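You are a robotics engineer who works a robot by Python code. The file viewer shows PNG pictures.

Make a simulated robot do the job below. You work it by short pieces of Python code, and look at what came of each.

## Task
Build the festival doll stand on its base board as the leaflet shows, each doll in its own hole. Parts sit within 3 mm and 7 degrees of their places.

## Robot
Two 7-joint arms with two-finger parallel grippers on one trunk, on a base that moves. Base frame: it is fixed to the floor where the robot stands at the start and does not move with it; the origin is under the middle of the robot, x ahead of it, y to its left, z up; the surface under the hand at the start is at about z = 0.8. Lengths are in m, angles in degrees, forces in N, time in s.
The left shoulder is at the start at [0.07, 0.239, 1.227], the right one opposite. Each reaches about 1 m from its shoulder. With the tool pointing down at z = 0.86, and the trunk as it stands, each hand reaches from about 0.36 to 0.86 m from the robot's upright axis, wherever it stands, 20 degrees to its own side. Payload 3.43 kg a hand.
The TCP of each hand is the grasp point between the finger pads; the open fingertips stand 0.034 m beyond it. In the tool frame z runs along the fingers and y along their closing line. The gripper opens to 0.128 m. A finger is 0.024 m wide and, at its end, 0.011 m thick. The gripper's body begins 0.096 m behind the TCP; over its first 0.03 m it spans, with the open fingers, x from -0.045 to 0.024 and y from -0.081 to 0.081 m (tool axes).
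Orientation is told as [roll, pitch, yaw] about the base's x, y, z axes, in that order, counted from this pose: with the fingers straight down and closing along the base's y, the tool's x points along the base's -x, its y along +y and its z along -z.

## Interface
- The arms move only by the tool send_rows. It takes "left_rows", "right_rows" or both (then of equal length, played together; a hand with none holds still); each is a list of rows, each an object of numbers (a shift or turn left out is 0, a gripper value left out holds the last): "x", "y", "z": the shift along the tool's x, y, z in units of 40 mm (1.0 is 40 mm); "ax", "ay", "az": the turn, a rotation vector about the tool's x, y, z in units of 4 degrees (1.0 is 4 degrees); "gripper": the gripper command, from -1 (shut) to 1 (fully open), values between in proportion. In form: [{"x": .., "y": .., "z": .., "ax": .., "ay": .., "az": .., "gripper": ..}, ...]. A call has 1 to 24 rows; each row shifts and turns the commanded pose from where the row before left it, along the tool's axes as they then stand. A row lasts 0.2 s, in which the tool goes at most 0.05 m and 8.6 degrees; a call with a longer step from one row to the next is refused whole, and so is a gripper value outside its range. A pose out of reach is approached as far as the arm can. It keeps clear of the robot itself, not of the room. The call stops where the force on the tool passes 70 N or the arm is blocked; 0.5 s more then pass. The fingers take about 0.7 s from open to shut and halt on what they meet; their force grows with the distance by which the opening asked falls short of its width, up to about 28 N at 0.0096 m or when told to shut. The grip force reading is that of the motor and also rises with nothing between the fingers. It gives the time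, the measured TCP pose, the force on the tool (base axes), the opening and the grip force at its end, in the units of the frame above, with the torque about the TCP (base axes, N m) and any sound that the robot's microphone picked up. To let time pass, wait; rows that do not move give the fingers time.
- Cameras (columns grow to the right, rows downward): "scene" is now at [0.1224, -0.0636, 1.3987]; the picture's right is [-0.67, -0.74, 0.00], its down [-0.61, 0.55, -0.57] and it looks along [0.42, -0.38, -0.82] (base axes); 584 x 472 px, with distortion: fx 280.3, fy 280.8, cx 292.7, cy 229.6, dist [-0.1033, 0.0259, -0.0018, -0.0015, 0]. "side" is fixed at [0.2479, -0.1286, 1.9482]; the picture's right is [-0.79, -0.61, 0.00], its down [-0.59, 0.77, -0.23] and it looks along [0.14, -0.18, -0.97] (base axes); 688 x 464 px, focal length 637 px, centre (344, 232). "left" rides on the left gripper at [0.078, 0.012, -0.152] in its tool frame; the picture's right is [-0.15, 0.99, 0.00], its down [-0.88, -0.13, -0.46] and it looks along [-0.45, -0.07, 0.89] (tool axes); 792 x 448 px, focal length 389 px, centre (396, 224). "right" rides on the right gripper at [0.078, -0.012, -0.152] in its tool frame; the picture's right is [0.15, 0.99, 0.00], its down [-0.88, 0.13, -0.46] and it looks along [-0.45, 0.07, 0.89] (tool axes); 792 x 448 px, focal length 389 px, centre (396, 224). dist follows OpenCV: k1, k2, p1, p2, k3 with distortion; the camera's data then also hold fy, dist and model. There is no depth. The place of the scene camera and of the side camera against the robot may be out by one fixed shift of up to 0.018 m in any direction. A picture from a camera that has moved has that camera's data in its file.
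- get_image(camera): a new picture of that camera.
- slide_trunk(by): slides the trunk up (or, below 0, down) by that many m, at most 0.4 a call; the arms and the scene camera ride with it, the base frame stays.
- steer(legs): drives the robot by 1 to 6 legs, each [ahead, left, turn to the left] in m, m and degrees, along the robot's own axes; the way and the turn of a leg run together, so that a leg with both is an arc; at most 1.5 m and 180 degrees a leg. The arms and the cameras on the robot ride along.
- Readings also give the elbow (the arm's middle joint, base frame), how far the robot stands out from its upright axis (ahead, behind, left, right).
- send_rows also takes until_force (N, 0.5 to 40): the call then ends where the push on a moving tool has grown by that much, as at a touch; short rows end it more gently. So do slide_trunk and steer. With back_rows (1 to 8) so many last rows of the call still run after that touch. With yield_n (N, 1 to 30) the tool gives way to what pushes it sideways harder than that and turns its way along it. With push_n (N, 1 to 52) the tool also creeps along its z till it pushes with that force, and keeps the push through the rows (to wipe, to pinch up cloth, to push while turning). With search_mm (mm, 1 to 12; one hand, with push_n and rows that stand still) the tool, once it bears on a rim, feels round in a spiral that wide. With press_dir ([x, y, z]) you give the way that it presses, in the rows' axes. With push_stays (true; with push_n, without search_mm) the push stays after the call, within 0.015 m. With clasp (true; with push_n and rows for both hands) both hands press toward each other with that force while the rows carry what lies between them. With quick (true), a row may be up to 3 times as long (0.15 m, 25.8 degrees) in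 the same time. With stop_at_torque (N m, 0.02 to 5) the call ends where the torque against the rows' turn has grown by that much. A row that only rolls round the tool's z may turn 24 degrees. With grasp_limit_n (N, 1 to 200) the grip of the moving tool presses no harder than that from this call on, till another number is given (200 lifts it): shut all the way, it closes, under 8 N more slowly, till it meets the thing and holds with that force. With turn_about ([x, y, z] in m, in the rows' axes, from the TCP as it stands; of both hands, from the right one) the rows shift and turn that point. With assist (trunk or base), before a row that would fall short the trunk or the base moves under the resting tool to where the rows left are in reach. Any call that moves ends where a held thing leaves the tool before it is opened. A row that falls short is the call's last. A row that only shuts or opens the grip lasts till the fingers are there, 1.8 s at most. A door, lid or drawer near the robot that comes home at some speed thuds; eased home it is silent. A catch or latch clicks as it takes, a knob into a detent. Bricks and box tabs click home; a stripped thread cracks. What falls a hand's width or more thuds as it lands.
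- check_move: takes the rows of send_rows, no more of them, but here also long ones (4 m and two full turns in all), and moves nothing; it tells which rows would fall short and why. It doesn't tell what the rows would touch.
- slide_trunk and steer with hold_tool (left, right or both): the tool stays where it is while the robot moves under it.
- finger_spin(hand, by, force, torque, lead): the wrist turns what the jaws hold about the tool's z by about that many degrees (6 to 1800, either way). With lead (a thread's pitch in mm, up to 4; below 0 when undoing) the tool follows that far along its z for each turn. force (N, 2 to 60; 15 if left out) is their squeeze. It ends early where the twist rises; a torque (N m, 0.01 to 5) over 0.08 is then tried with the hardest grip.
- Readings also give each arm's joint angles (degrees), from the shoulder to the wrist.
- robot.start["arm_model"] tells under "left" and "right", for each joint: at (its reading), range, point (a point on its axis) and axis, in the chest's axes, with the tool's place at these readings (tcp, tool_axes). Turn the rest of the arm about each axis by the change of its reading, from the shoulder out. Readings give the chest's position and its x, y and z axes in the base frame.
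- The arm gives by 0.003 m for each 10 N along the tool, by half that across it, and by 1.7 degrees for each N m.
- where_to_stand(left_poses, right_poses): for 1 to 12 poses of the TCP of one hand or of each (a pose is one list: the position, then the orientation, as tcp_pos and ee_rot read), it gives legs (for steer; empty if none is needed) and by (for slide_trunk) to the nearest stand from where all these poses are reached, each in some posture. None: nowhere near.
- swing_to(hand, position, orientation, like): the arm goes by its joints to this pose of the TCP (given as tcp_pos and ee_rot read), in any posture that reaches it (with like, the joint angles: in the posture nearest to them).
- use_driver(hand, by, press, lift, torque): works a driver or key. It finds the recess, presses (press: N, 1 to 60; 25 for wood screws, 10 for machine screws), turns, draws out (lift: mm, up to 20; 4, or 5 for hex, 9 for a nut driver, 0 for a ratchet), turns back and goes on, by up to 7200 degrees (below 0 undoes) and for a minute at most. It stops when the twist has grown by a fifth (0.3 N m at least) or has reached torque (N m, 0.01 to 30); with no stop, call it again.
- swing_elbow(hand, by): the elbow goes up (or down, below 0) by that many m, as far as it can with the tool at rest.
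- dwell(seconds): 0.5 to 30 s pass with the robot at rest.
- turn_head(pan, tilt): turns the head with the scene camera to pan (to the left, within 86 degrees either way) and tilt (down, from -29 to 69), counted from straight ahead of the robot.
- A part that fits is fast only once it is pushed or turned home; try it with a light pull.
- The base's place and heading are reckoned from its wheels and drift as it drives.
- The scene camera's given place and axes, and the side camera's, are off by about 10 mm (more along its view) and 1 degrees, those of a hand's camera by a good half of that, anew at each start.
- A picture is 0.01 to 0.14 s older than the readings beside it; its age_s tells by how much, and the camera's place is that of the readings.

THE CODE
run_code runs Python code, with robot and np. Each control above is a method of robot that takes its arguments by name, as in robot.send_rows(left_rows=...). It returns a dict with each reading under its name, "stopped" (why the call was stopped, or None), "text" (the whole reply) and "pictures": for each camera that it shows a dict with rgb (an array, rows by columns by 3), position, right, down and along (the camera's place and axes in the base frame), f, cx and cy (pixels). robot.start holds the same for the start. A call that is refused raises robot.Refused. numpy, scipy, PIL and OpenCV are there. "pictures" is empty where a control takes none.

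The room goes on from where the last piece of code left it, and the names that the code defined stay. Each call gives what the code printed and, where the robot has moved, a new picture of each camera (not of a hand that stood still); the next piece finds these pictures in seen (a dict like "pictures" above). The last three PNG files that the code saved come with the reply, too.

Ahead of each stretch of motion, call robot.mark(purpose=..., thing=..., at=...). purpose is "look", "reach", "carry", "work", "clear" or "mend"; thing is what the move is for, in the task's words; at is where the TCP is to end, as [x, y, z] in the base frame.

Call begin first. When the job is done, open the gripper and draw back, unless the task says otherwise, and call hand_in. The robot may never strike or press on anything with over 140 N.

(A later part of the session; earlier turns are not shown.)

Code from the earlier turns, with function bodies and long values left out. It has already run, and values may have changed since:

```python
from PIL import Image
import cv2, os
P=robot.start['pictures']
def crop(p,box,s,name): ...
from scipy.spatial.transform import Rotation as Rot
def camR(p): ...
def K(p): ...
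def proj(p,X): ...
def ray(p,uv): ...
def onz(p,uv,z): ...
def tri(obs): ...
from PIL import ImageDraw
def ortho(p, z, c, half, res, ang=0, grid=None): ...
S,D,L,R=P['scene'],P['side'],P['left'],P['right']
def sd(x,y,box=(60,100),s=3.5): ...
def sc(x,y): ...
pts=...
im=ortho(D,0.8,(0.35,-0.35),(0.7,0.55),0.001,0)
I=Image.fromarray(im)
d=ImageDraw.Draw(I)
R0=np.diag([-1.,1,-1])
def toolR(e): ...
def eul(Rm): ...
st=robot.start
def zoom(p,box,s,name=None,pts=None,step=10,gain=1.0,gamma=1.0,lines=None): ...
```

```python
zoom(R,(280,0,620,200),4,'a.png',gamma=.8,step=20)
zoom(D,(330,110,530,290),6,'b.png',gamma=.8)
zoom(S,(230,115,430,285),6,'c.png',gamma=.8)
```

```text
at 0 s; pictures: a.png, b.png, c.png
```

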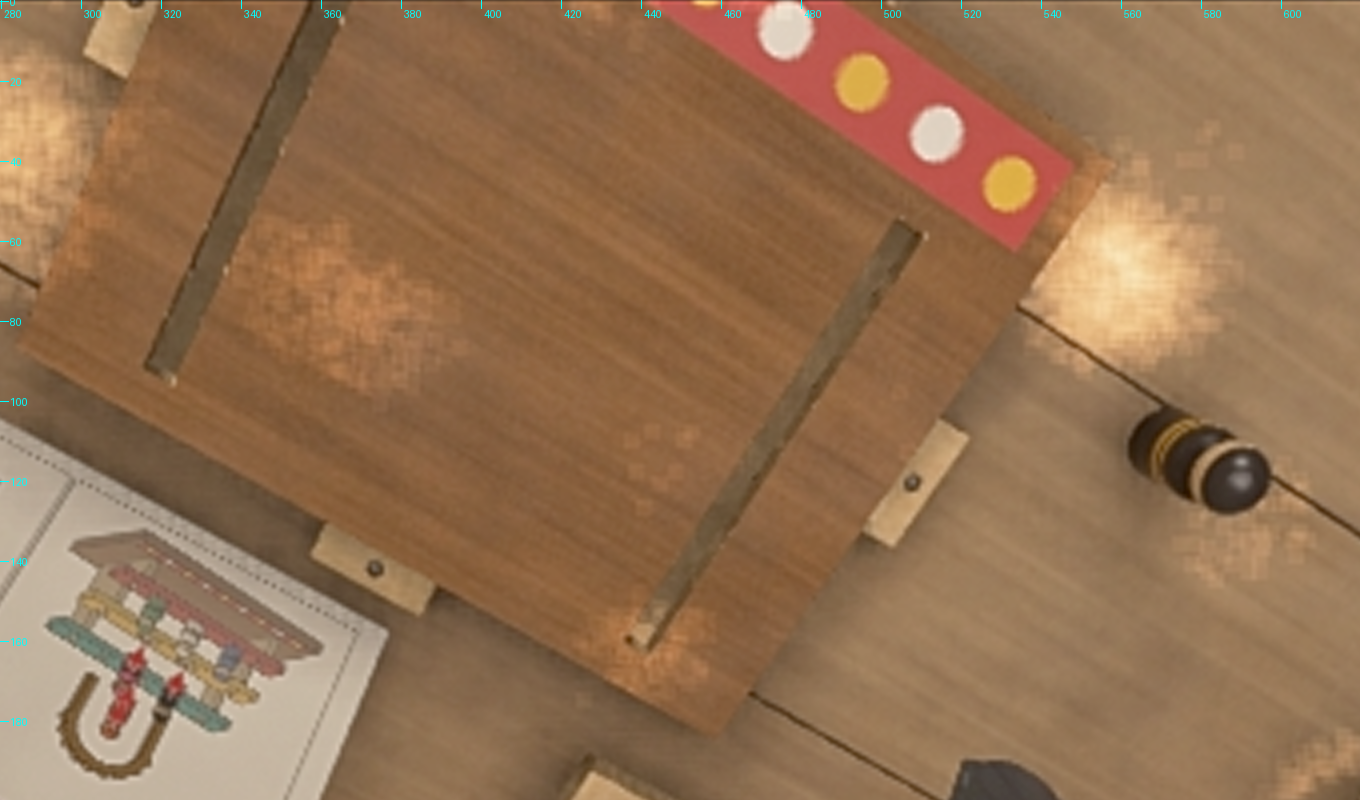

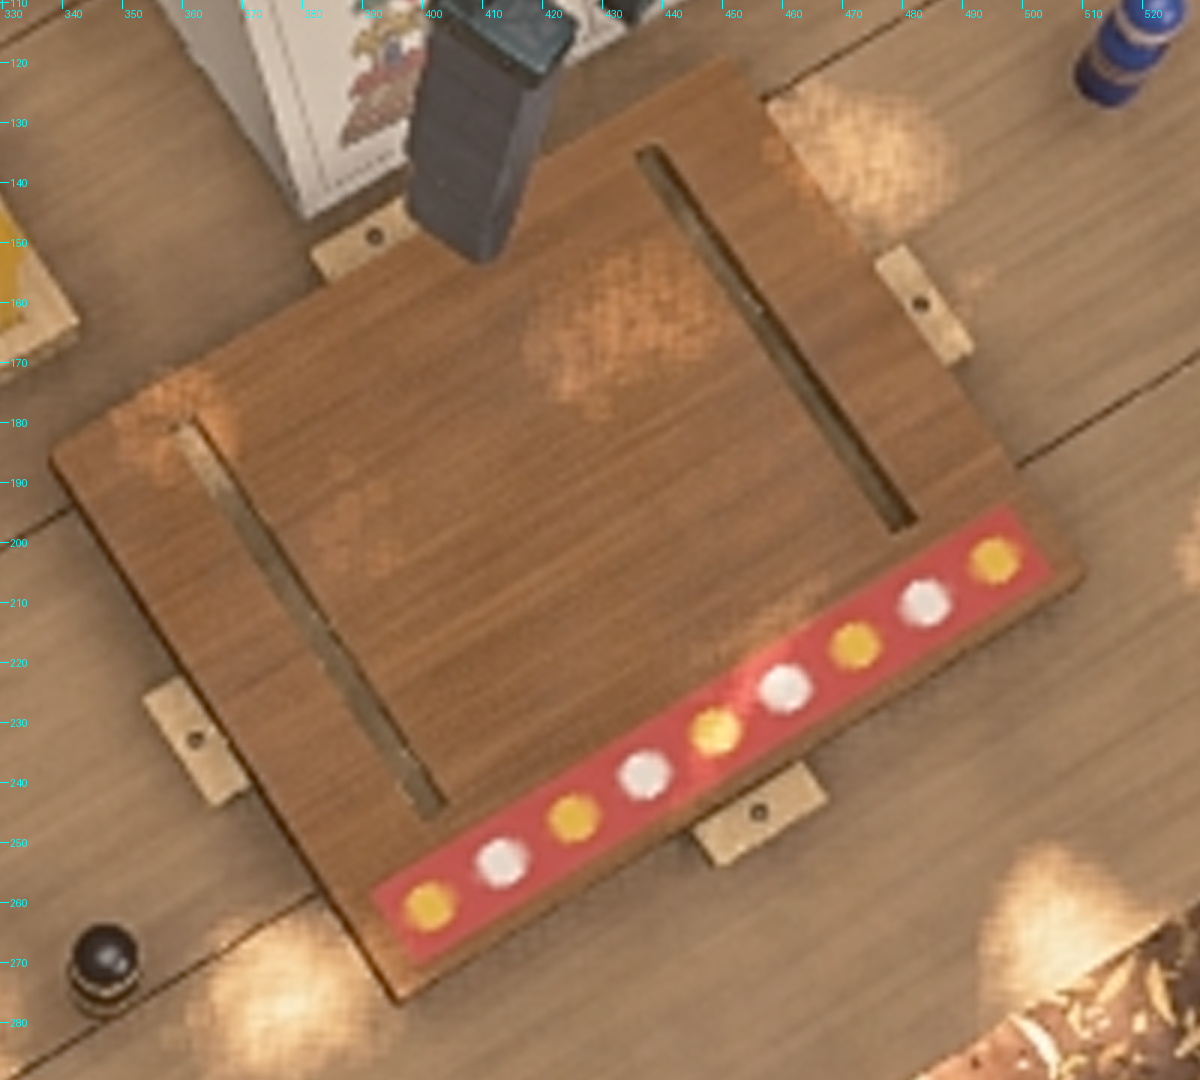

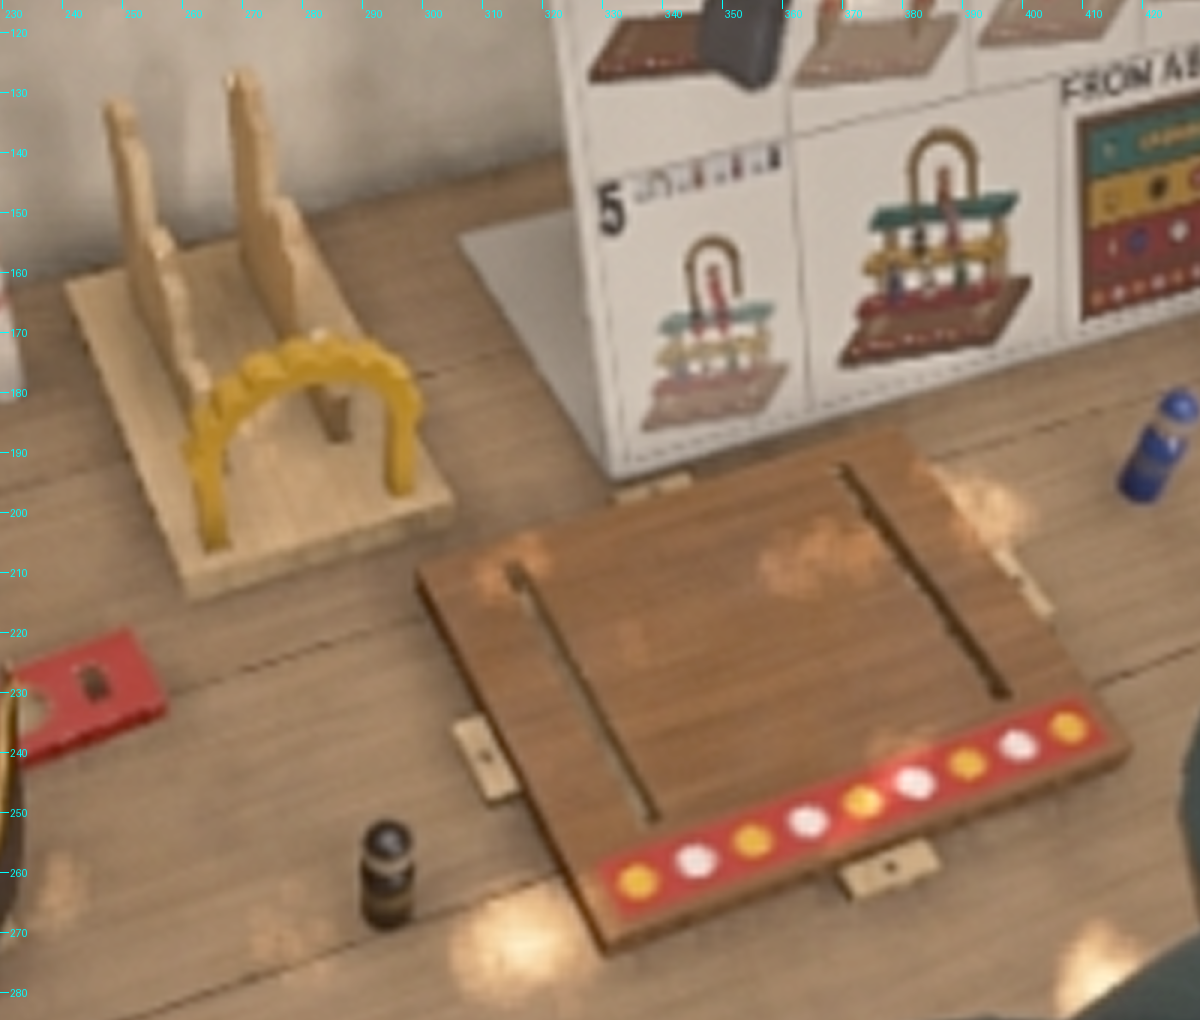

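```python
zoom(L,(0,0,440,310),3,'a.png',gamma=.9,step=20)
zoom(R,(540,60,792,360),4,'b.png',gamma=.8,step=20)
zoom(D,(215,50,355,210),7,'c.png',gamma=.8)
```

```text
at 0 s; pictures: a.png, b.png, c.png
```

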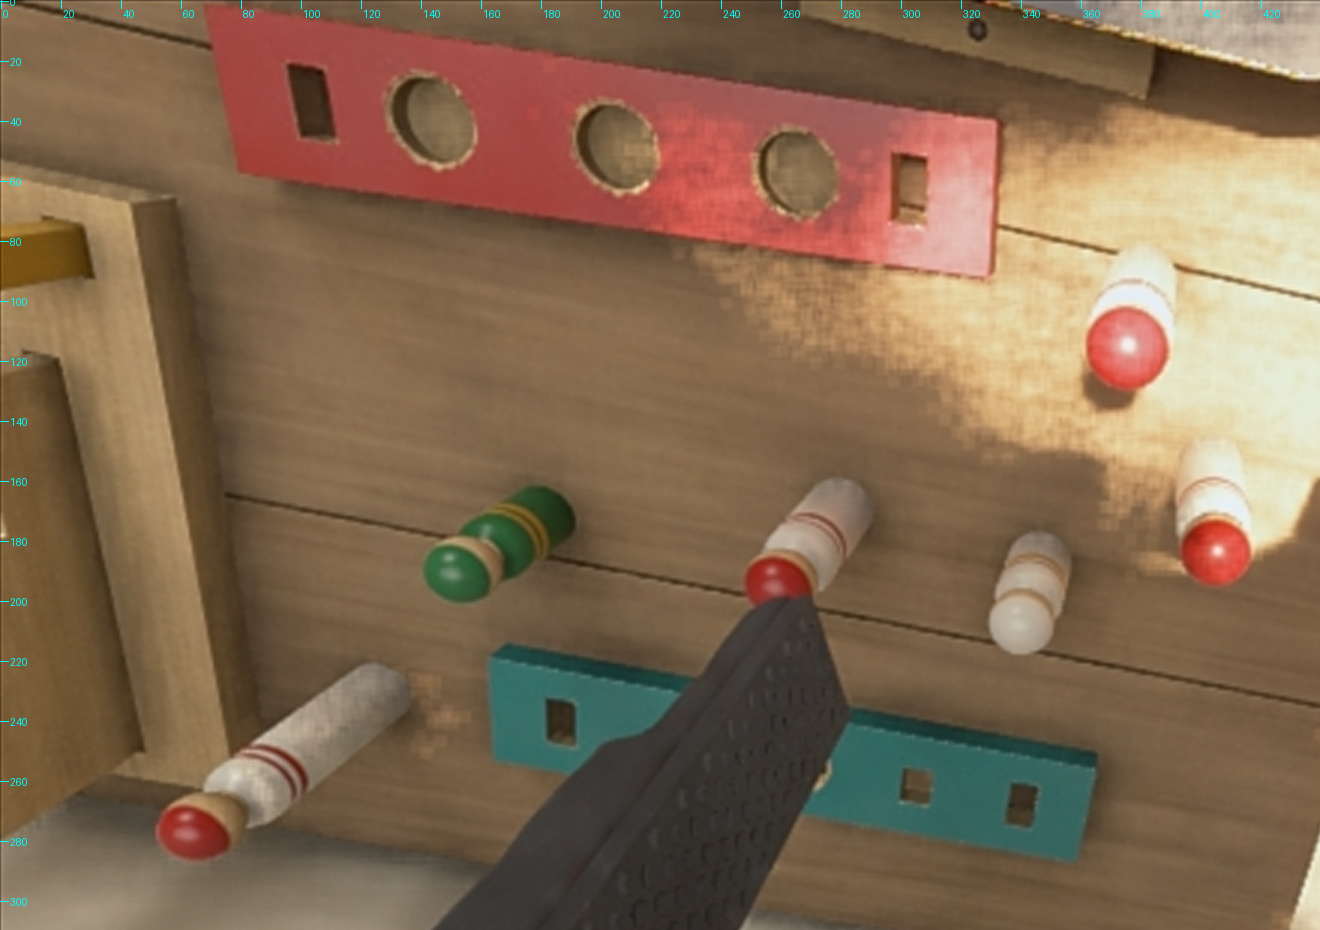

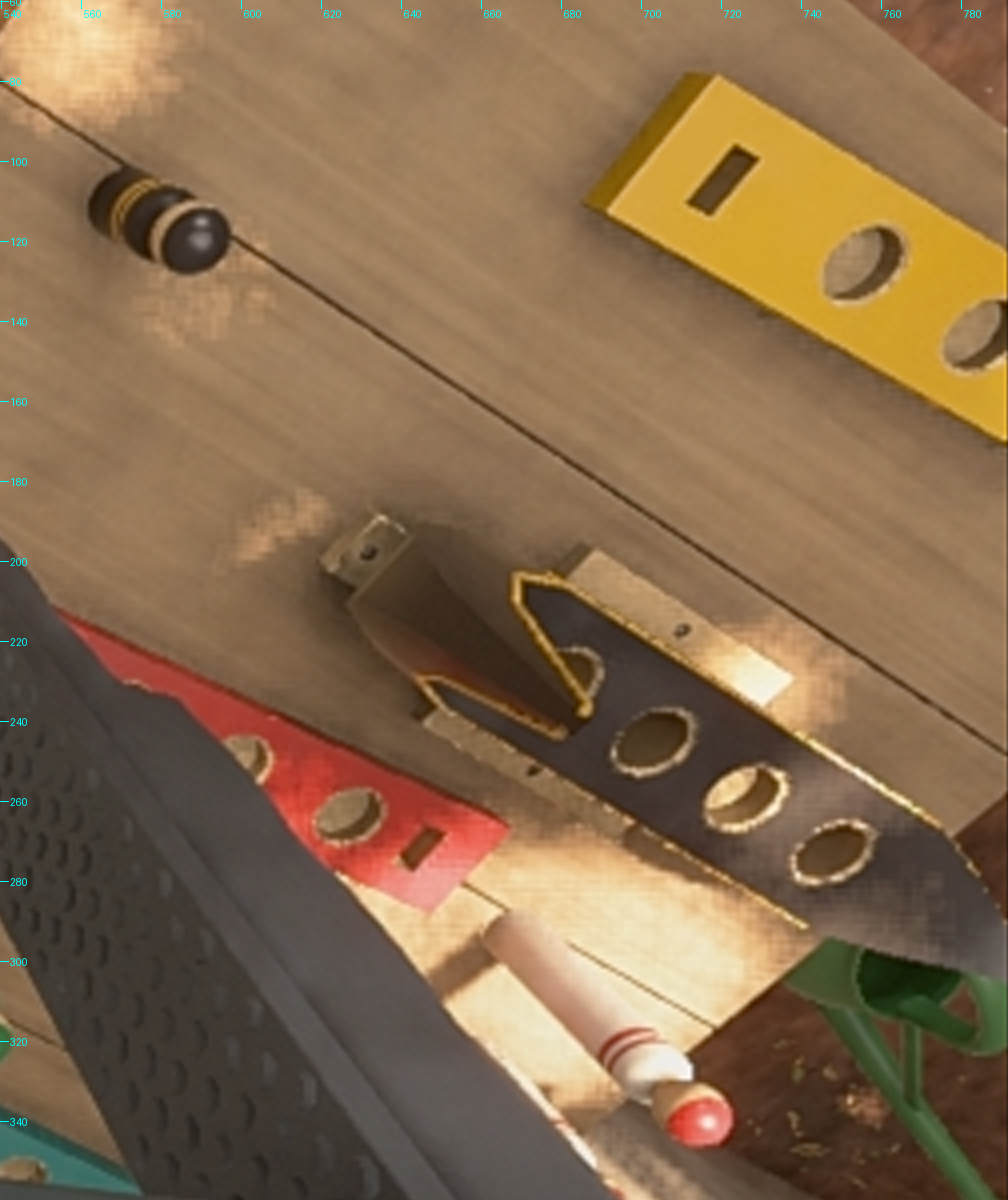

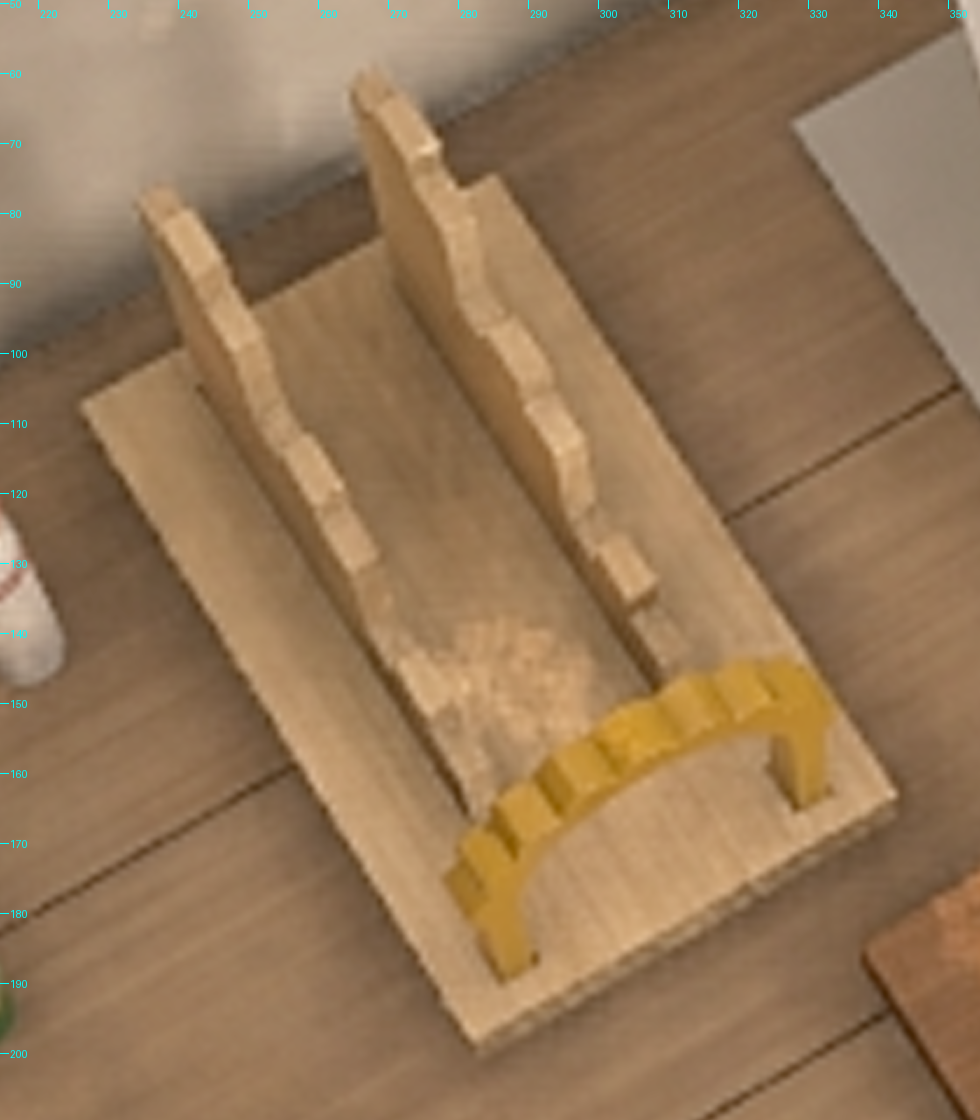

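```python
from scipy.optimize import least_squares
VIEWS={'D0':dict(p=D,cam='side'),'S0':dict(p=S,cam='scene'),'R0':dict(p=R,cam='right'),'L0':dict(p=L,cam='left')}
OBS=[]
def add(view,box,s,d,sig=0.5):
    for k,(x,y) in d.items(): OBS.append((view,k,np.array(sd(x,y,box,s)),sig))
add('R0',(280,0),4,dict(d1=(1009,184),d2=(936,133),d3=(861,82),d4=(785,30),scL=(911,482),scB=(375,568),bBL=(713,735),bFL=(1113,160),bBR=(18,345),sLb=(637,645),sLf=(911,226),sRb=(160,375),black=(1232,478),leafL=(387,633)))
add('R0',(340,160),6,dict(rFR=(530,197),rFL=(994,452),rBR=(103,840),tsR=(986,1053),tqR=(1100,1108),green=(1177,958)))
add('R0',(540,60),4,dict(ysR=(724,179),yhR=(865,262),yFR=(717,74),yBR=(608,213),rhL=(349,816),rsL=(423,849),redFL=(509,826),redBL=(430,912),boatF=(683,630),boatB=(533,770),bh2=(653,741),bh3=(746,797),bh4=(833,852)))
add('D0',(330,110),6,dict(d1=(430,906),d2=(501,862),d3=(573,818),d4=(644,775),d5=(715,731),d6=(785,688),d7=(855,645),d8=(925,602),d9=(994,560),scL=(196,739),scB=(375,236),scF=(759,812),bBL=(52,455),bFL=(401,1000),bFR=(1085,570),bBR=(730,58),sLb=(181,424),sLf=(437,812),sRb=(645,150),black=(104,955),leafL=(307,217)),.4)
add('D0',(215,50),7,dict(rFL=(481,1043),rFR=(897,792),rBL=(81,404),rBR=(497,175)),.4)
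add('D0',(60,100),3.5,dict(yhL=(667,1059),yhR=(755,994),ysR=(853,921),ysL=(565,1133),yFR=(919,927),yBR=(870,856),rhM=(593,553),rhL=(508,613),rhR=(677,495),rsR=(731,459),rsL=(453,651),redFL=(441,712),redBL=(391,648),redBR=(746,401),tsR=(441,217),tqR=(373,253),tqL=(222,340),tsL=(153,379),thM=(298,297),green=(511,302),boatF=(538,855),bh2=(525,766),bh3=(445,814),bh4=(364,863)),.4)
add('S0',(230,115),6,dict(d1=(637,882),d2=(696,860),d3=(752,840),d4=(808,821),d5=(862,801),d6=(915,782),d7=(967,763),d8=(1018,745),d9=(1068,727),scL=(485,755),scF=(889,866),bBL=(418,570),bFL=(609,945),bFR=(1130,743),bBR=(897,424),rFL=(188,577),rFR=(452,495),rBL=(65,285),black=(387,843),leafL=(613,478),rsR=(95,683)),.4)
add('S0',(90,110),5,dict(yhL=(523,1175),yhR=(643,1124),ysL=(381,1235),ysR=(777,1065),yFR=(851,1083),yBR=(813,995),rhM=(620,652),rhL=(520,690),rsL=(456,715),tsR=(586,373),tqR=(518,392),thM=(442,411),tqL=(364,432),tsL=(294,453),green=(613,412),white=(291,526),boatF=(462,926),bh2=(466,802),bh3=(367,835),bh4=(267,865)),.4)
add('L0',(0,0),3,dict(rsR=(312,102),rhR=(432,120),rhM=(616,146),rhL=(796,172),rsL=(909,189),redBR=(239,173),redFL=(997,121),redBL=(990,276),tsR=(561,722),tqL=(916,787),tsL=(1021,805),green=(460,568),white=(1021,622),boatB=(978,29),rFL=(132,203)))
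CORR={c:np.zeros(6) for c in ['side','scene','right','left']}
def fix(p,cam,c=None):
    c=CORR[cam] if c is None else c
    Rc=camR(p); U,_,Vt=np.linalg.svd(Rc); Rc=U@Vt
    q=dict(p); q['position']=np.array(p['position'])+Rc.T@c[:3]
    Rn=Rot.from_rotvec(c[3:]).as_matrix()@Rc
    q['right'],q['down'],q['along']=Rn
    return q
MOUNT={'right':(np.array([0.0775,-0.012,-0.152]),np.array([[0.1455,0.9894,0],[-0.8797,0.1294,-0.4575],[-0.4526,0.0666,0.8892]])),
       'left':(np.array([0.0775,0.012,-0.152]),np.array([[-0.1455,0.9894,0],[-0.8797,-0.1294,-0.4575],[-0.4526,-0.0666,0.8892]]))}
def toolcam(h):
    m,Rm=MOUNT[h]; return dict(position=m,right=Rm[0],down=Rm[1],along=Rm[2],f=389.3,cx=396.,cy=224.)
FING=[('right',-1,-1,.1282,(271.3,195)),('right',1,-1,.1282,(271.2,152.2)),('right',-1,1,.1282,(508,227.2)),('right',1,1,.1282,(520.2,189.6))]
SAMEZ=[['d%d'%i for i in range(1,10)]+['bBL','bFL','bFR','bBR','sLb','sLf','sRb'],['rFL','rFR','rBL','rBR'],['yhL','yhR','ysL','ysR','yFR','yBR','rhM','rhL','rhR','rsR','rsL','redFL','redBL','redBR'],['tsR','tqR','tqL','tsL','thM'],['scL','scB','scF'],['black','green','white']]
PTS={}
def BA(verbose=True):
    names=[k for k in dict.fromkeys(o[1] for o in OBS) if sum(o[1]==k for o in OBS)>=2]
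    for k in names:
        if k not in PTS: PTS[k]=tri([(fix(VIEWS[v]['p'],VIEWS[v]['cam']),uv) for v,n,uv,s in OBS if n==k])[0]
    cams=list(CORR); ix={k:i for i,k in enumerate(names)}
    byv={v:[o for o in OBS if o[0]==v and o[1] in ix] for v in VIEWS}
    def res(x,show=False):
        C={c:x[6*i:6*i+6] for i,c in enumerate(cams)}; X=x[25:].reshape(-1,3); r=[]
        for v,os_ in byv.items():
            if not os_: continue
            q=fix(VIEWS[v]['p'],VIEWS[v]['cam'],C[VIEWS[v]['cam']])
            e=proj(q,X[[ix[o[1]] for o in os_]])-np.array([o[2] for o in os_])
            if show: print(v,'rms',np.sqrt((e**2).mean()).round(2),[(o[1],ee.round(1).tolist()) for o,ee in zip(os_,e) if np.abs(ee).max()>1.0])
            r.append((e/np.array([o[3] for o in os_])[:,None]).ravel())
        for c in cams:
            sp,sr=(.014,.015) if c in('side','scene') else (.003,.008)
            r+= [C[c][:3]/sp,C[c][3:]/sr]
        for h,sx,sy,g,uv in FING:
            e=proj(fix(toolcam(h),h,C[h]),[sx*x[24],sy*g/2,.034])[0]-uv; r.append(e/1.0)
            if show: print('finger',e.round(1))
        for grp in SAMEZ:
            z=X[[ix[k] for k in grp if k in ix],2]; r.append((z-z.mean())/.0005)
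        return np.concatenate(r)
    x0=np.r_[np.concatenate([CORR[c] for c in cams]),.0113,np.array([PTS[k] for k in names]).ravel()]
    s=least_squares(res,x0,loss='soft_l1',f_scale=2,x_scale=.001)
    for i,c in enumerate(cams): CORR[c]=s.x[6*i:6*i+6]
    for k in names: PTS[k]=s.x[25:].reshape(-1,3)[ix[k]]
    if verbose:
        res(s.x,True); print('pad half',s.x[24])
        for c in cams: print(c,(CORR[c][:3]*1000).round(1),np.degrees(CORR[c][3:]).round(2))
BA()
for k,v in PTS.items(): print(k,v.round(4))
```

```text
D0 rms 0.22 []
S0 rms 0.17 []
R0 rms 0.25 []
L0 rms 0.23 []
finger [-0.1 -0.4]
finger [0.2 0.4]
finger [-0.3  0.4]
finger [ 0.1 -0.4]
pad half 0.011488855140869291
side [ 5.1 -3.4  9.1] [ 0.45  0.09 -0.27]
scene [ 8.1 -6.3  2.1] [-0.53  0.45 -0.09]
right [ 0.8 -0.6 -2.4] [ 0.58 -0.09  0.41]
left [-0.2 -1.1  5.9] [-0.33 -0.26 -0.43]
d1 [ 0.2939 -0.3608  0.8124]
d2 [ 0.2846 -0.385   0.8124]
d3 [ 0.2755 -0.4091  0.8123]
d4 [ 0.2663 -0.4329  0.8123]
scL [ 0.3812 -0.3615  0.8037]
scB [ 0.4341 -0.5249  0.8036]
bBL [ 0.4701 -0.405   0.8121]
bFL [ 0.2834 -0.3332  0.8121]
bBR [ 0.3802 -0.638   0.8124]
sLb [ 0.4439 -0.4369  0.8122]
sLf [ 0.3088 -0.3852  0.8124]
sRb [ 0.3828 -0.5959  0.8123]
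black [ 0.358  -0.2854  0.8496]
leafL [ 0.4557 -0.5182  0.8006]
rFR [ 0.4892 -0.4436  0.8141]
rFL [ 0.5356 -0.3225  0.814 ]
rBR [ 0.6849 -0.5188  0.8139]
tsR [ 0.7244 -0.2686  0.8101]
tqR [ 0.7398 -0.2311  0.81  ]
green [ 0.6499 -0.2511  0.8499]
ysR [ 0.3218 -0.1128  0.8109]
yhR [ 0.3385 -0.0558  0.8108]
yFR [ 0.2942 -0.1309  0.8109]
yBR [ 0.3359 -0.1429  0.8109]
rhL [ 0.5576 -0.1272  0.8109]
rsL [ 0.5671 -0.095   0.8112]
redFL [ 0.553  -0.066   0.8106]
redBL [ 0.5948 -0.0772  0.8107]
boatF [ 0.4676 -0.0423  0.8082]
boatB [ 0.5293 -0.0659  0.8074]
bh2 [ 0.491  -0.0751  0.8541]
bh3 [ 0.5063 -0.0337  0.8548]
bh4 [0.5221 0.0073 0.8554]
d5 [ 0.2571 -0.457   0.8123]
d6 [ 0.2479 -0.4808  0.8123]
d7 [ 0.2388 -0.5048  0.8123]
d8 [ 0.2295 -0.5288  0.8123]
d9 [ 0.2202 -0.5525  0.8123]
scF [ 0.2319 -0.4469  0.8036]
bFR [ 0.1966 -0.5665  0.8122]
rBL [ 0.7327 -0.3972  0.8139]
yhL [ 0.3535 -0.0058  0.8109]
ysL [0.3709 0.0514 0.8109]
rhM [ 0.5429 -0.1773  0.8109]
rhR [ 0.5281 -0.2273  0.8109]
rsR [ 0.5183 -0.2593  0.8108]
redBR [ 0.5326 -0.2892  0.8109]
tqL [ 0.7722 -0.1469  0.8103]
tsL [ 0.7865 -0.1091  0.8103]
thM [ 0.7559 -0.1889  0.8102]
white [ 0.6946 -0.0843  0.8499]
at 0 s; pictures: none, as the robot has not moved
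```

```python
def V(n): return fix(VIEWS[n]['p'],VIEWS[n]['cam'])
class Fr:
    def __init__(s,o,yaw): s.o=np.array([o[0],o[1],0.]); s.yaw=yaw; s.R=Rot.from_euler('z',yaw,degrees=True).as_matrix()
    def w(s,X): return np.array(X,float)@s.R.T+s.o
    def l(s,X): return (np.array(X,float)-s.o)@s.R
rk=Fr(np.mean([PTS[k] for k in['rFL','rFR','rBL','rBR']],0),-20.9)
bd=Fr(np.mean([PTS[k] for k in['bFL','bFR','bBL','bBR']],0),-21.0)
print(rk.o,bd.o)
for k in ['bFL','bFR','bBL','bBR','sLb','sLf','sRb','d1','d5','d9','leafL']: print(k,bd.l(PTS[k]).round(4))
r=lambda x,y:(V('R0'),sd(x,y,(340,160),6)); d_=lambda x,y:(V('D0'),sd(x,y,(215,50),7)); s_=lambda x,y:(V('S0'),sd(x,y,(230,115),6))
for n,o in dict(Rt1=[r(494,616),d_(627,569)],Rt2=[r(386,880),d_(516,355)],Lt1=[r(714,727),d_(421,672)],Lt2=[r(617,988),d_(313,470)],Rt3=[d_(410,123),s_(245,80)],Lt3=[d_(193,243),s_(120,110)],archtop=[r(715,565),d_(634,728),s_(310,345)]).items():
    X,e=tri(o); print(n,rk.l(X).round(4),e)
def plane(p,o,ex,ey,ur,vr,res):
    u=np.arange(ur[0],ur[1],res); v=np.arange(vr[1],vr[0],-res); U,Vv=np.meshgrid(u,v)
    X=np.array(o)+U[...,None]*np.array(ex)+Vv[...,None]*np.array(ey)
    uv=proj(p,X.reshape(-1,3)).reshape(len(v),len(u),2).astype(np.float32)
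    return cv2.remap(p['rgb'],uv[...,0],uv[...,1],cv2.INTER_CUBIC)
# leaflet corners
for n,o in dict(TL=[(V('S0'),sd(115,217,(300,50),7)),(V('D0'),(340,4))]).items():
    X,e=tri(o); print(n,bd.l(X).round(4),e)
for k,uv in dict(blue=[(V('S0'),sd(887,930,(300,50),7)),(V('D0'),sd(1290,285,(200,40),4))]).items(): print(k,tri(uv))
zoom(D,(490,40,620,210),6,'a.png')
zoom(D,(320,0,400,160),6,'b.png')
```

```text
[ 0.61060362 -0.42054428  0.        ] [ 0.3326014 -0.4856766  0.       ]
bFL [-0.1005  0.1247  0.8121]
bFR [-0.098  -0.1242  0.8122]
bBL [0.0995 0.1246 0.8121]
bBR [ 0.099  -0.1251  0.8124]
sLb [0.0864 0.0854 0.8122]
sLf [-0.0582  0.0853  0.8124]
sRb [ 0.0864 -0.085   0.8123]
d1 [-0.0809  0.1027  0.8124]
d5 [-8.080e-02 -3.000e-04  8.123e-01]
d9 [-0.0809 -0.1027  0.8123]
leafL [0.1266 0.0138 0.8006]
Rt1 [-0.0289 -0.0299  0.8564] [array([ 0.1, -0.1]), array([-0. , -0.1])]
Rt2 [ 0.0207 -0.0298  0.8953] [array([ 0.2, -0.2]), array([-0. , -0.2])]
Lt1 [-0.0267  0.03    0.8567] [array([-0.5,  0.6]), array([0.2, 0.6])]
Lt2 [0.0198 0.0295 0.8977] [array([ 0.3, -0.3]), array([-0.1, -0.3])]
Rt3 [ 0.0701 -0.0314  0.9342] [array([-0.7,  0.2]), array([ 0.4, -0.1])]
Lt3 [0.0704 0.0292 0.9338] [array([-0.3,  0.1]), array([ 0.2, -0. ])]
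archtop [-0.0797 -0.0085  0.8987] [array([2.2, 4.4]), array([ 1.9, -2.5]), array([0.4, 2.4])]
TL [0.2817 0.0087 1.058 ] [array([ 0.7, -0. ]), array([-1.2,  0.2])]
blue (array([ 0.28117495, -0.71297276,  0.85033053]), [array([0., 0.]), array([-0.1, -0. ])])
at 0 s; pictures: a.png, b.png
```

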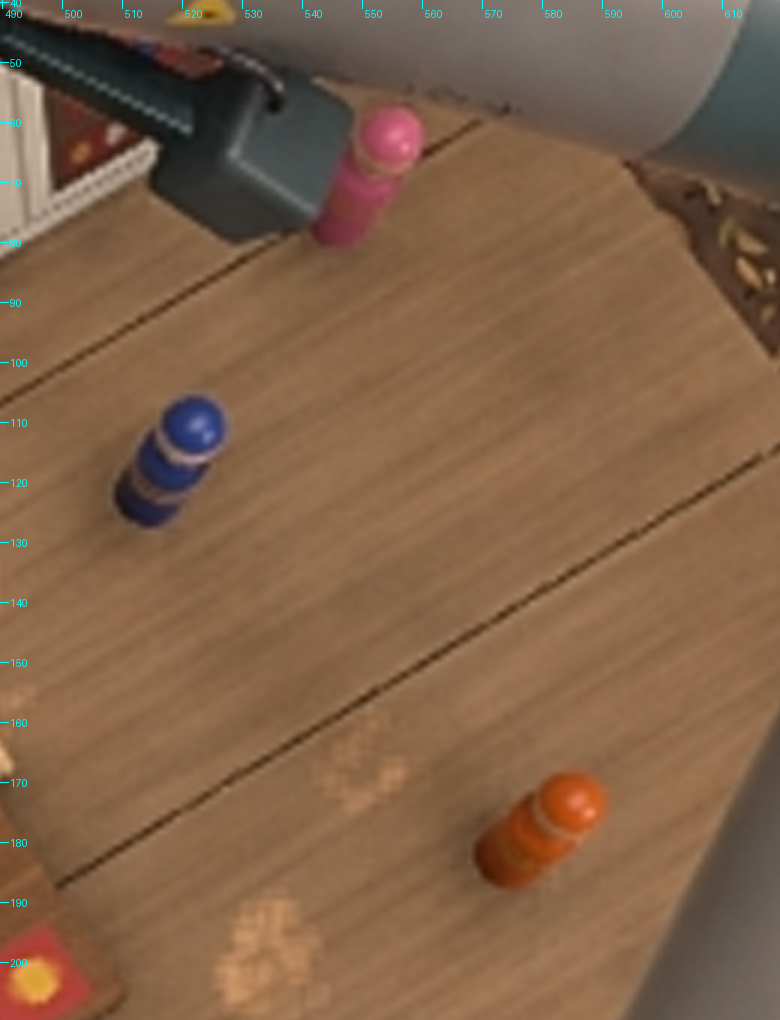

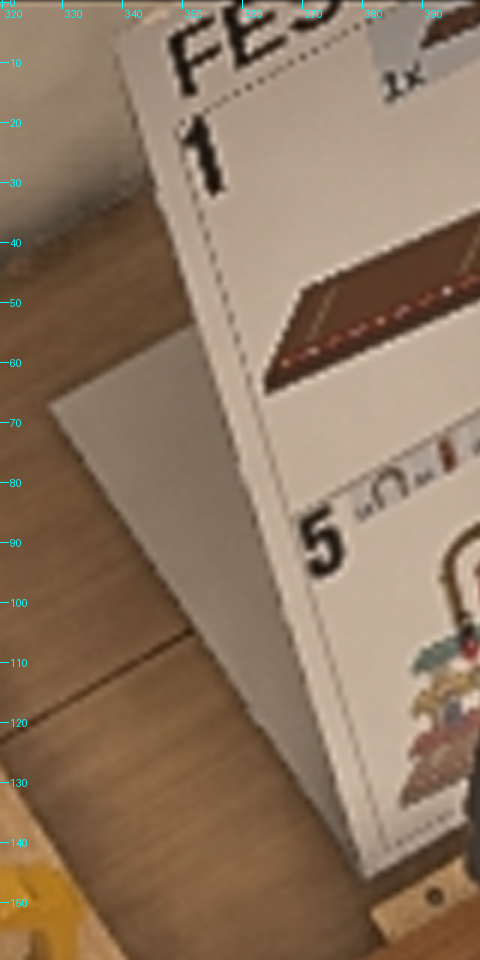

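```python
def gridim(a,ur,vr,res,step=0.01,gamma=.8):
    a=((a/255.)**gamma*255).astype(np.uint8)
    I=Image.fromarray(a); d=ImageDraw.Draw(I)
    for u in np.arange(np.ceil(ur[0]/step)*step,ur[1],step):
        x=(u-ur[0])/res; d.line([(x,0),(x,10)],fill=(0,255,255)); d.text((x+2,10),'%.0f'%(u*1000),fill=(0,255,255))
    for v in np.arange(np.ceil(vr[0]/step)*step,vr[1],step):
        y=(vr[1]-v)/res; d.line([(0,y),(10,y)],fill=(0,255,255)); d.text((12,y-5),'%.0f'%(v*1000),fill=(0,255,255))
    return I
def cat(ims,name,vert=False):
    W=max(i.width for i in ims) if vert else sum(i.width for i in ims); H=sum(i.height for i in ims) if vert else max(i.height for i in ims)
    O=Image.new('RGB',(W,H)); o=0
    for i in ims:
        O.paste(i,(0,o) if vert else (o,0)); o+=i.height if vert else i.width
    O.save(name)
ur=(-.08,.11);vr=(.79,.95);res=.0003
ims=[gridim(plane(V(v),rk.w([0,y,0]),rk.R[:,0],[0,0,1],ur,vr,res),ur,vr,res) for v,y in [('R0',-.034),('L0',.034)]]
cat(ims,'a.png')
ims=[gridim(plane(V(v),rk.w([0,y,0]),rk.R[:,0],[0,0,1],ur,vr,res),ur,vr,res) for v,y in [('S0',.034),('D0',.034)]]
cat(ims,'b.png')
o=bd.w([0.1266,0.0138,0.8]); ey=bd.w([0.2817,0.0138,1.058])-o; ey/=np.linalg.norm(ey)
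a=plane(V('R0'),o,-bd.R[:,1],ey,(0,.42),(0,.3),.0003); Image.fromarray(((a/255.)**.7*255).astype(np.uint8)).save('c.png')
```

```text
at 0 s; pictures: a.png, b.png, c.png
```

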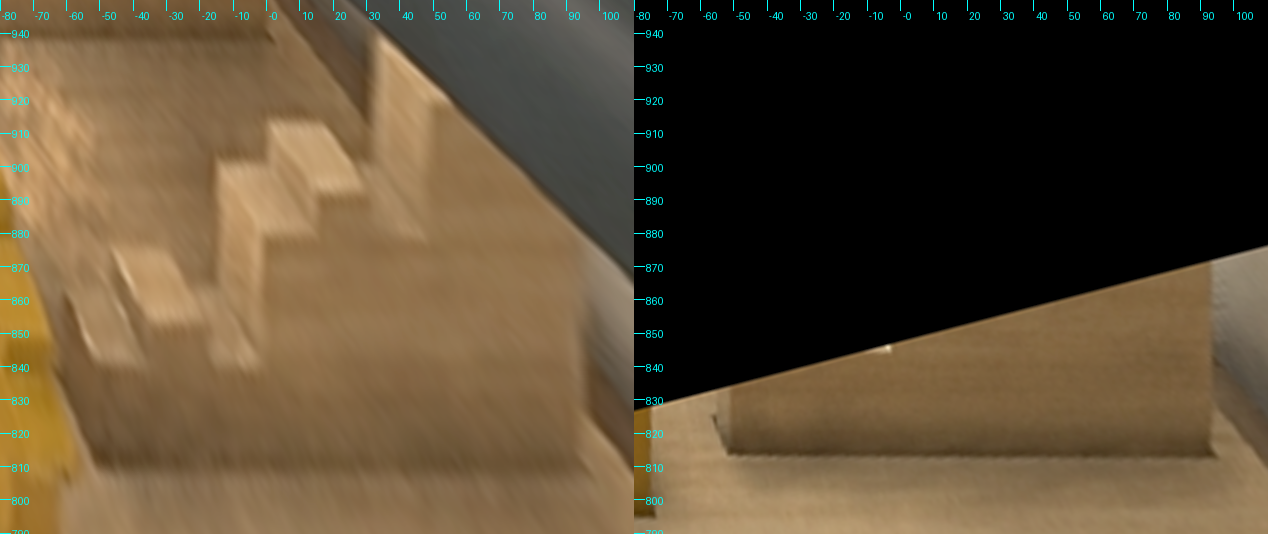

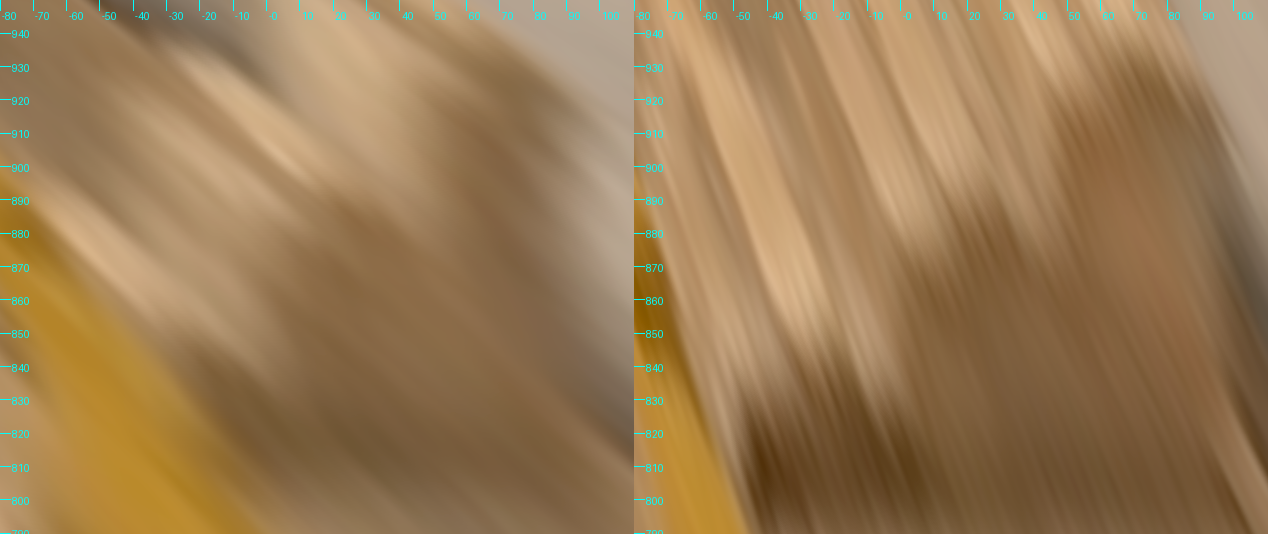

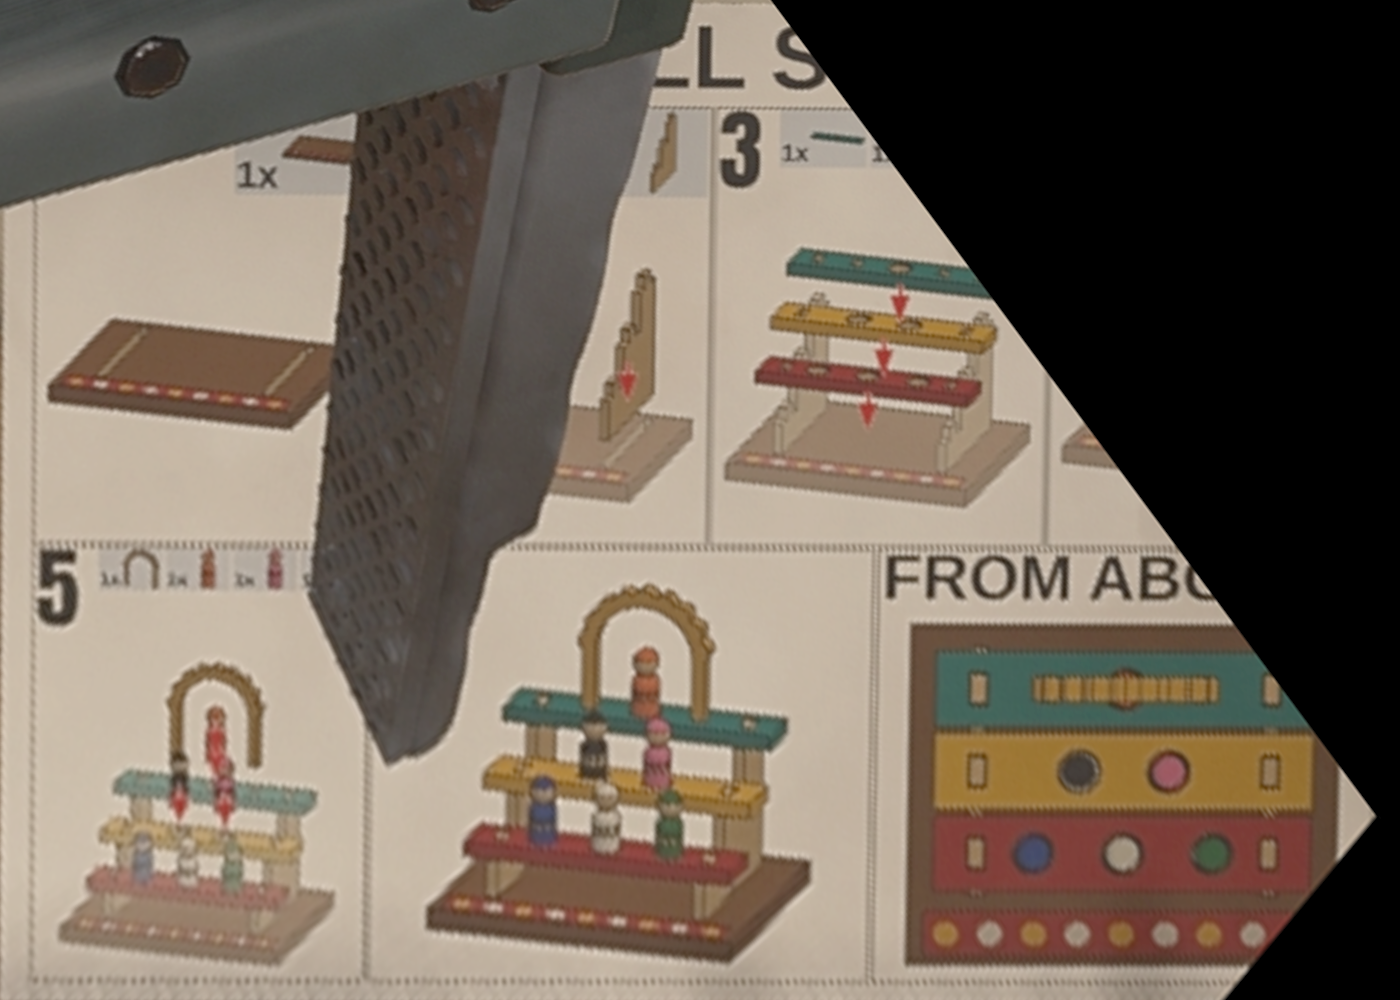

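```python
tb=Fr((0,0),-21.0)
print('floor/wall',tb.l(onz(V('L0'),[(480,170),(505,173),(640,212),(700,222),(790,247)],0)).round(3))
print('table rear',tb.l(onz(V('L0'),[(425,330),(260,303),(100,275)],0.8)).round(3))
X,e=tri([(V('S0'),sc(706,578)),(V('D0'),sd(730,594)),(V('R0'),sd(586,713,(540,60),4))]); print('stern',X.round(3),tb.l(X).round(3),e)
for k in ['rhM','thM','white','green','black','yhL','yhR','bh2','bh4']: print(k,tb.l(PTS[k]).round(3))
for n,o in dict(sk1=[(V('D0'),sd(521,82)),(V('L0'),sd(194,832,(0,0),3))],sk2=[(V('D0'),sd(347,433)),(V('L0'),sd(778,580,(0,0),3))],sk3=[(V('D0'),sd(156,628)),(V('L0'),sd(1216,552,(0,0),3))],sk4=[(V('D0'),sd(258,680)),(V('L0'),sd(1127,348,(0,0),3))]).items():
    X,e=tri(o); print(n,X.round(3),tb.l(X).round(3),e)
DOLL={k:PTS[k][:2].copy() for k in ['black','green','white']}
for k,uv in dict(blue=(194,425),pink=(392,135),orange=(573,800)).items(): DOLL[k]=onz(V('D0'),sd(*uv,(490,40),6),0.85)[0,:2]
print(DOLL)
last=robot.start
def pose(h='right',rd=None):
    rd=rd or last; return np.array(rd[h+'_tcp_pos'],float),toolR(rd[h+'_ee_rot'])
def row(p0,Ra,p1,Rb,g=None):
    d=Ra.T@(np.array(p1)-p0)/.04; a=np.degrees(Rot.from_matrix(Ra.T@Rb).as_rotvec())/4
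    r=dict(x=d[0],y=d[1],z=d[2],ax=a[0],ay=a[1],az=a[2]); r={k:float(v) for k,v in r.items()}
    if g is not None: r['gripper']=float(g)
    return r
def chk(wps,h='right'):
    p,Ra=pose(h); rows=[]
    for q,yaw in wps:
        Rb=toolR([0,0,yaw]); rows.append(row(p,Ra,q,Rb)); p,Ra=np.array(q,float),Rb
    return robot.check_move(**{h+'_rows':rows})['text']
T=lambda k,z:[*PTS[k][:2],z]
print(chk([(rk.w([.037,-.03,1.02]),-21),(rk.w([.037,-.03,.875]),-21),(rk.w([.037,-.03,.99]),-21),(bd.w([.03,-.085,.99]),-21),(bd.w([.03,-.085,.875]),-21)]))
print(chk([(bd.w([.03,.085,1.05]),-21),(T('rhM',1.02),-106.5),(T('rhM',.835),-106.5),(T('rhM',1.0),-106.5),(bd.w([-.035,0,1.0]),-111),(bd.w([-.035,0,.88]),-111)]))
print(chk([(bd.w([-.035,0,1.0]),-111),([.346,-.031,1.0],-106.6),([.346,-.031,.835],-106.6)]))
print(chk([(bd.w([-.035,0,1.0]),-111),(T('thM',1.0),-111),(T('thM',.835),-111)]))
print(chk([(bd.w([-.035,0,1.05]),-21),([*DOLL['white'],1.0],-21),([*DOLL['white'],.855],-21)]))
print(chk([(bd.w([-.035,0,1.05]),-21),([*DOLL['pink'],1.0],-21),([*DOLL['pink'],.855],-21),([*DOLL['orange'],1.0],-21),([*DOLL['orange'],.855],-21)]))
```

```text
floor/wall [[0.857 0.547 0.   ]
 [0.849 0.628 0.   ]
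 [0.885 1.123 0.   ]
 [0.876 1.345 0.   ]
 [0.899 1.716 0.   ]]
table rear [[ 0.852  0.301  0.8  ]
 [ 0.852  0.09   0.8  ]
 [ 0.849 -0.097  0.8  ]]
stern [ 0.443 -0.196  0.956] [ 0.484 -0.024  0.956] [array([0.4, 1. ]), array([0.9, 0.1]), array([-0.2,  3.1])]
rhM [0.57  0.029 0.811]
thM [0.773 0.095 0.81 ]
white [0.679 0.17  0.85 ]
green [ 0.697 -0.002  0.85 ]
black [ 0.436 -0.138  0.85 ]
yhL [0.332 0.121 0.811]
yhR [0.336 0.069 0.811]
bh2 [0.485 0.106 0.854]
bh4 [0.485 0.194 0.855]
sk1 [ 0.706 -0.338  0.891] [ 0.78  -0.062  0.891] [array([-0.3, -0.2]), array([-0.2, -0.6])]
sk2 [ 0.663 -0.148  0.869] [0.672 0.1   0.869] [array([0.3, 0.3]), array([0.1, 0.7])]
sk3 [ 0.669 -0.019  0.879] [0.632 0.222 0.879] [array([-0.1, -0.1]), array([-0. , -0.3])]
sk4 [ 0.606 -0.033  0.901] [0.577 0.187 0.901] [array([-0. , -0.1]), array([ 0.1, -0.2])]
{'black': array([ 0.35799153, -0.28537102]), 'green': array([ 0.64985554, -0.2511057 ]), 'white': array([ 0.69458693, -0.08425048]), 'blue': array([ 0.28188543, -0.71372149]), 'pink': array([ 0.28699355, -0.8317572 ]), 'orange': array([ 0.12495285, -0.68231267])}
every row is in reach
every row is in reach
right hand would fall short: row 2, 3 (row 2: joint 4 at its end (1 is at the shoulder); short by 0.419 m and 4.0 degrees; another posture of the arm reaches the last pose; with assist the robot looks for a place from which the rows are in reach)
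every row is in reach
right hand would fall short: row 2, 3 (row 2: the arm would meet the other arm; short by 0.052 m and 0.0 degrees; the last pose is in reach with the trunk moved by -0.15 m; with assist the robot looks for a place from which the rows are in reach)
right hand would fall short: row 2, 3, 4 (row 2: joint 7 at its end (1 is at the shoulder); short by 0.064 m and 0.0 degrees; another posture of the arm reaches the last pose; with assist the robot looks for a place from which the rows are in reach)
at 0 s; pictures: scene, side
```

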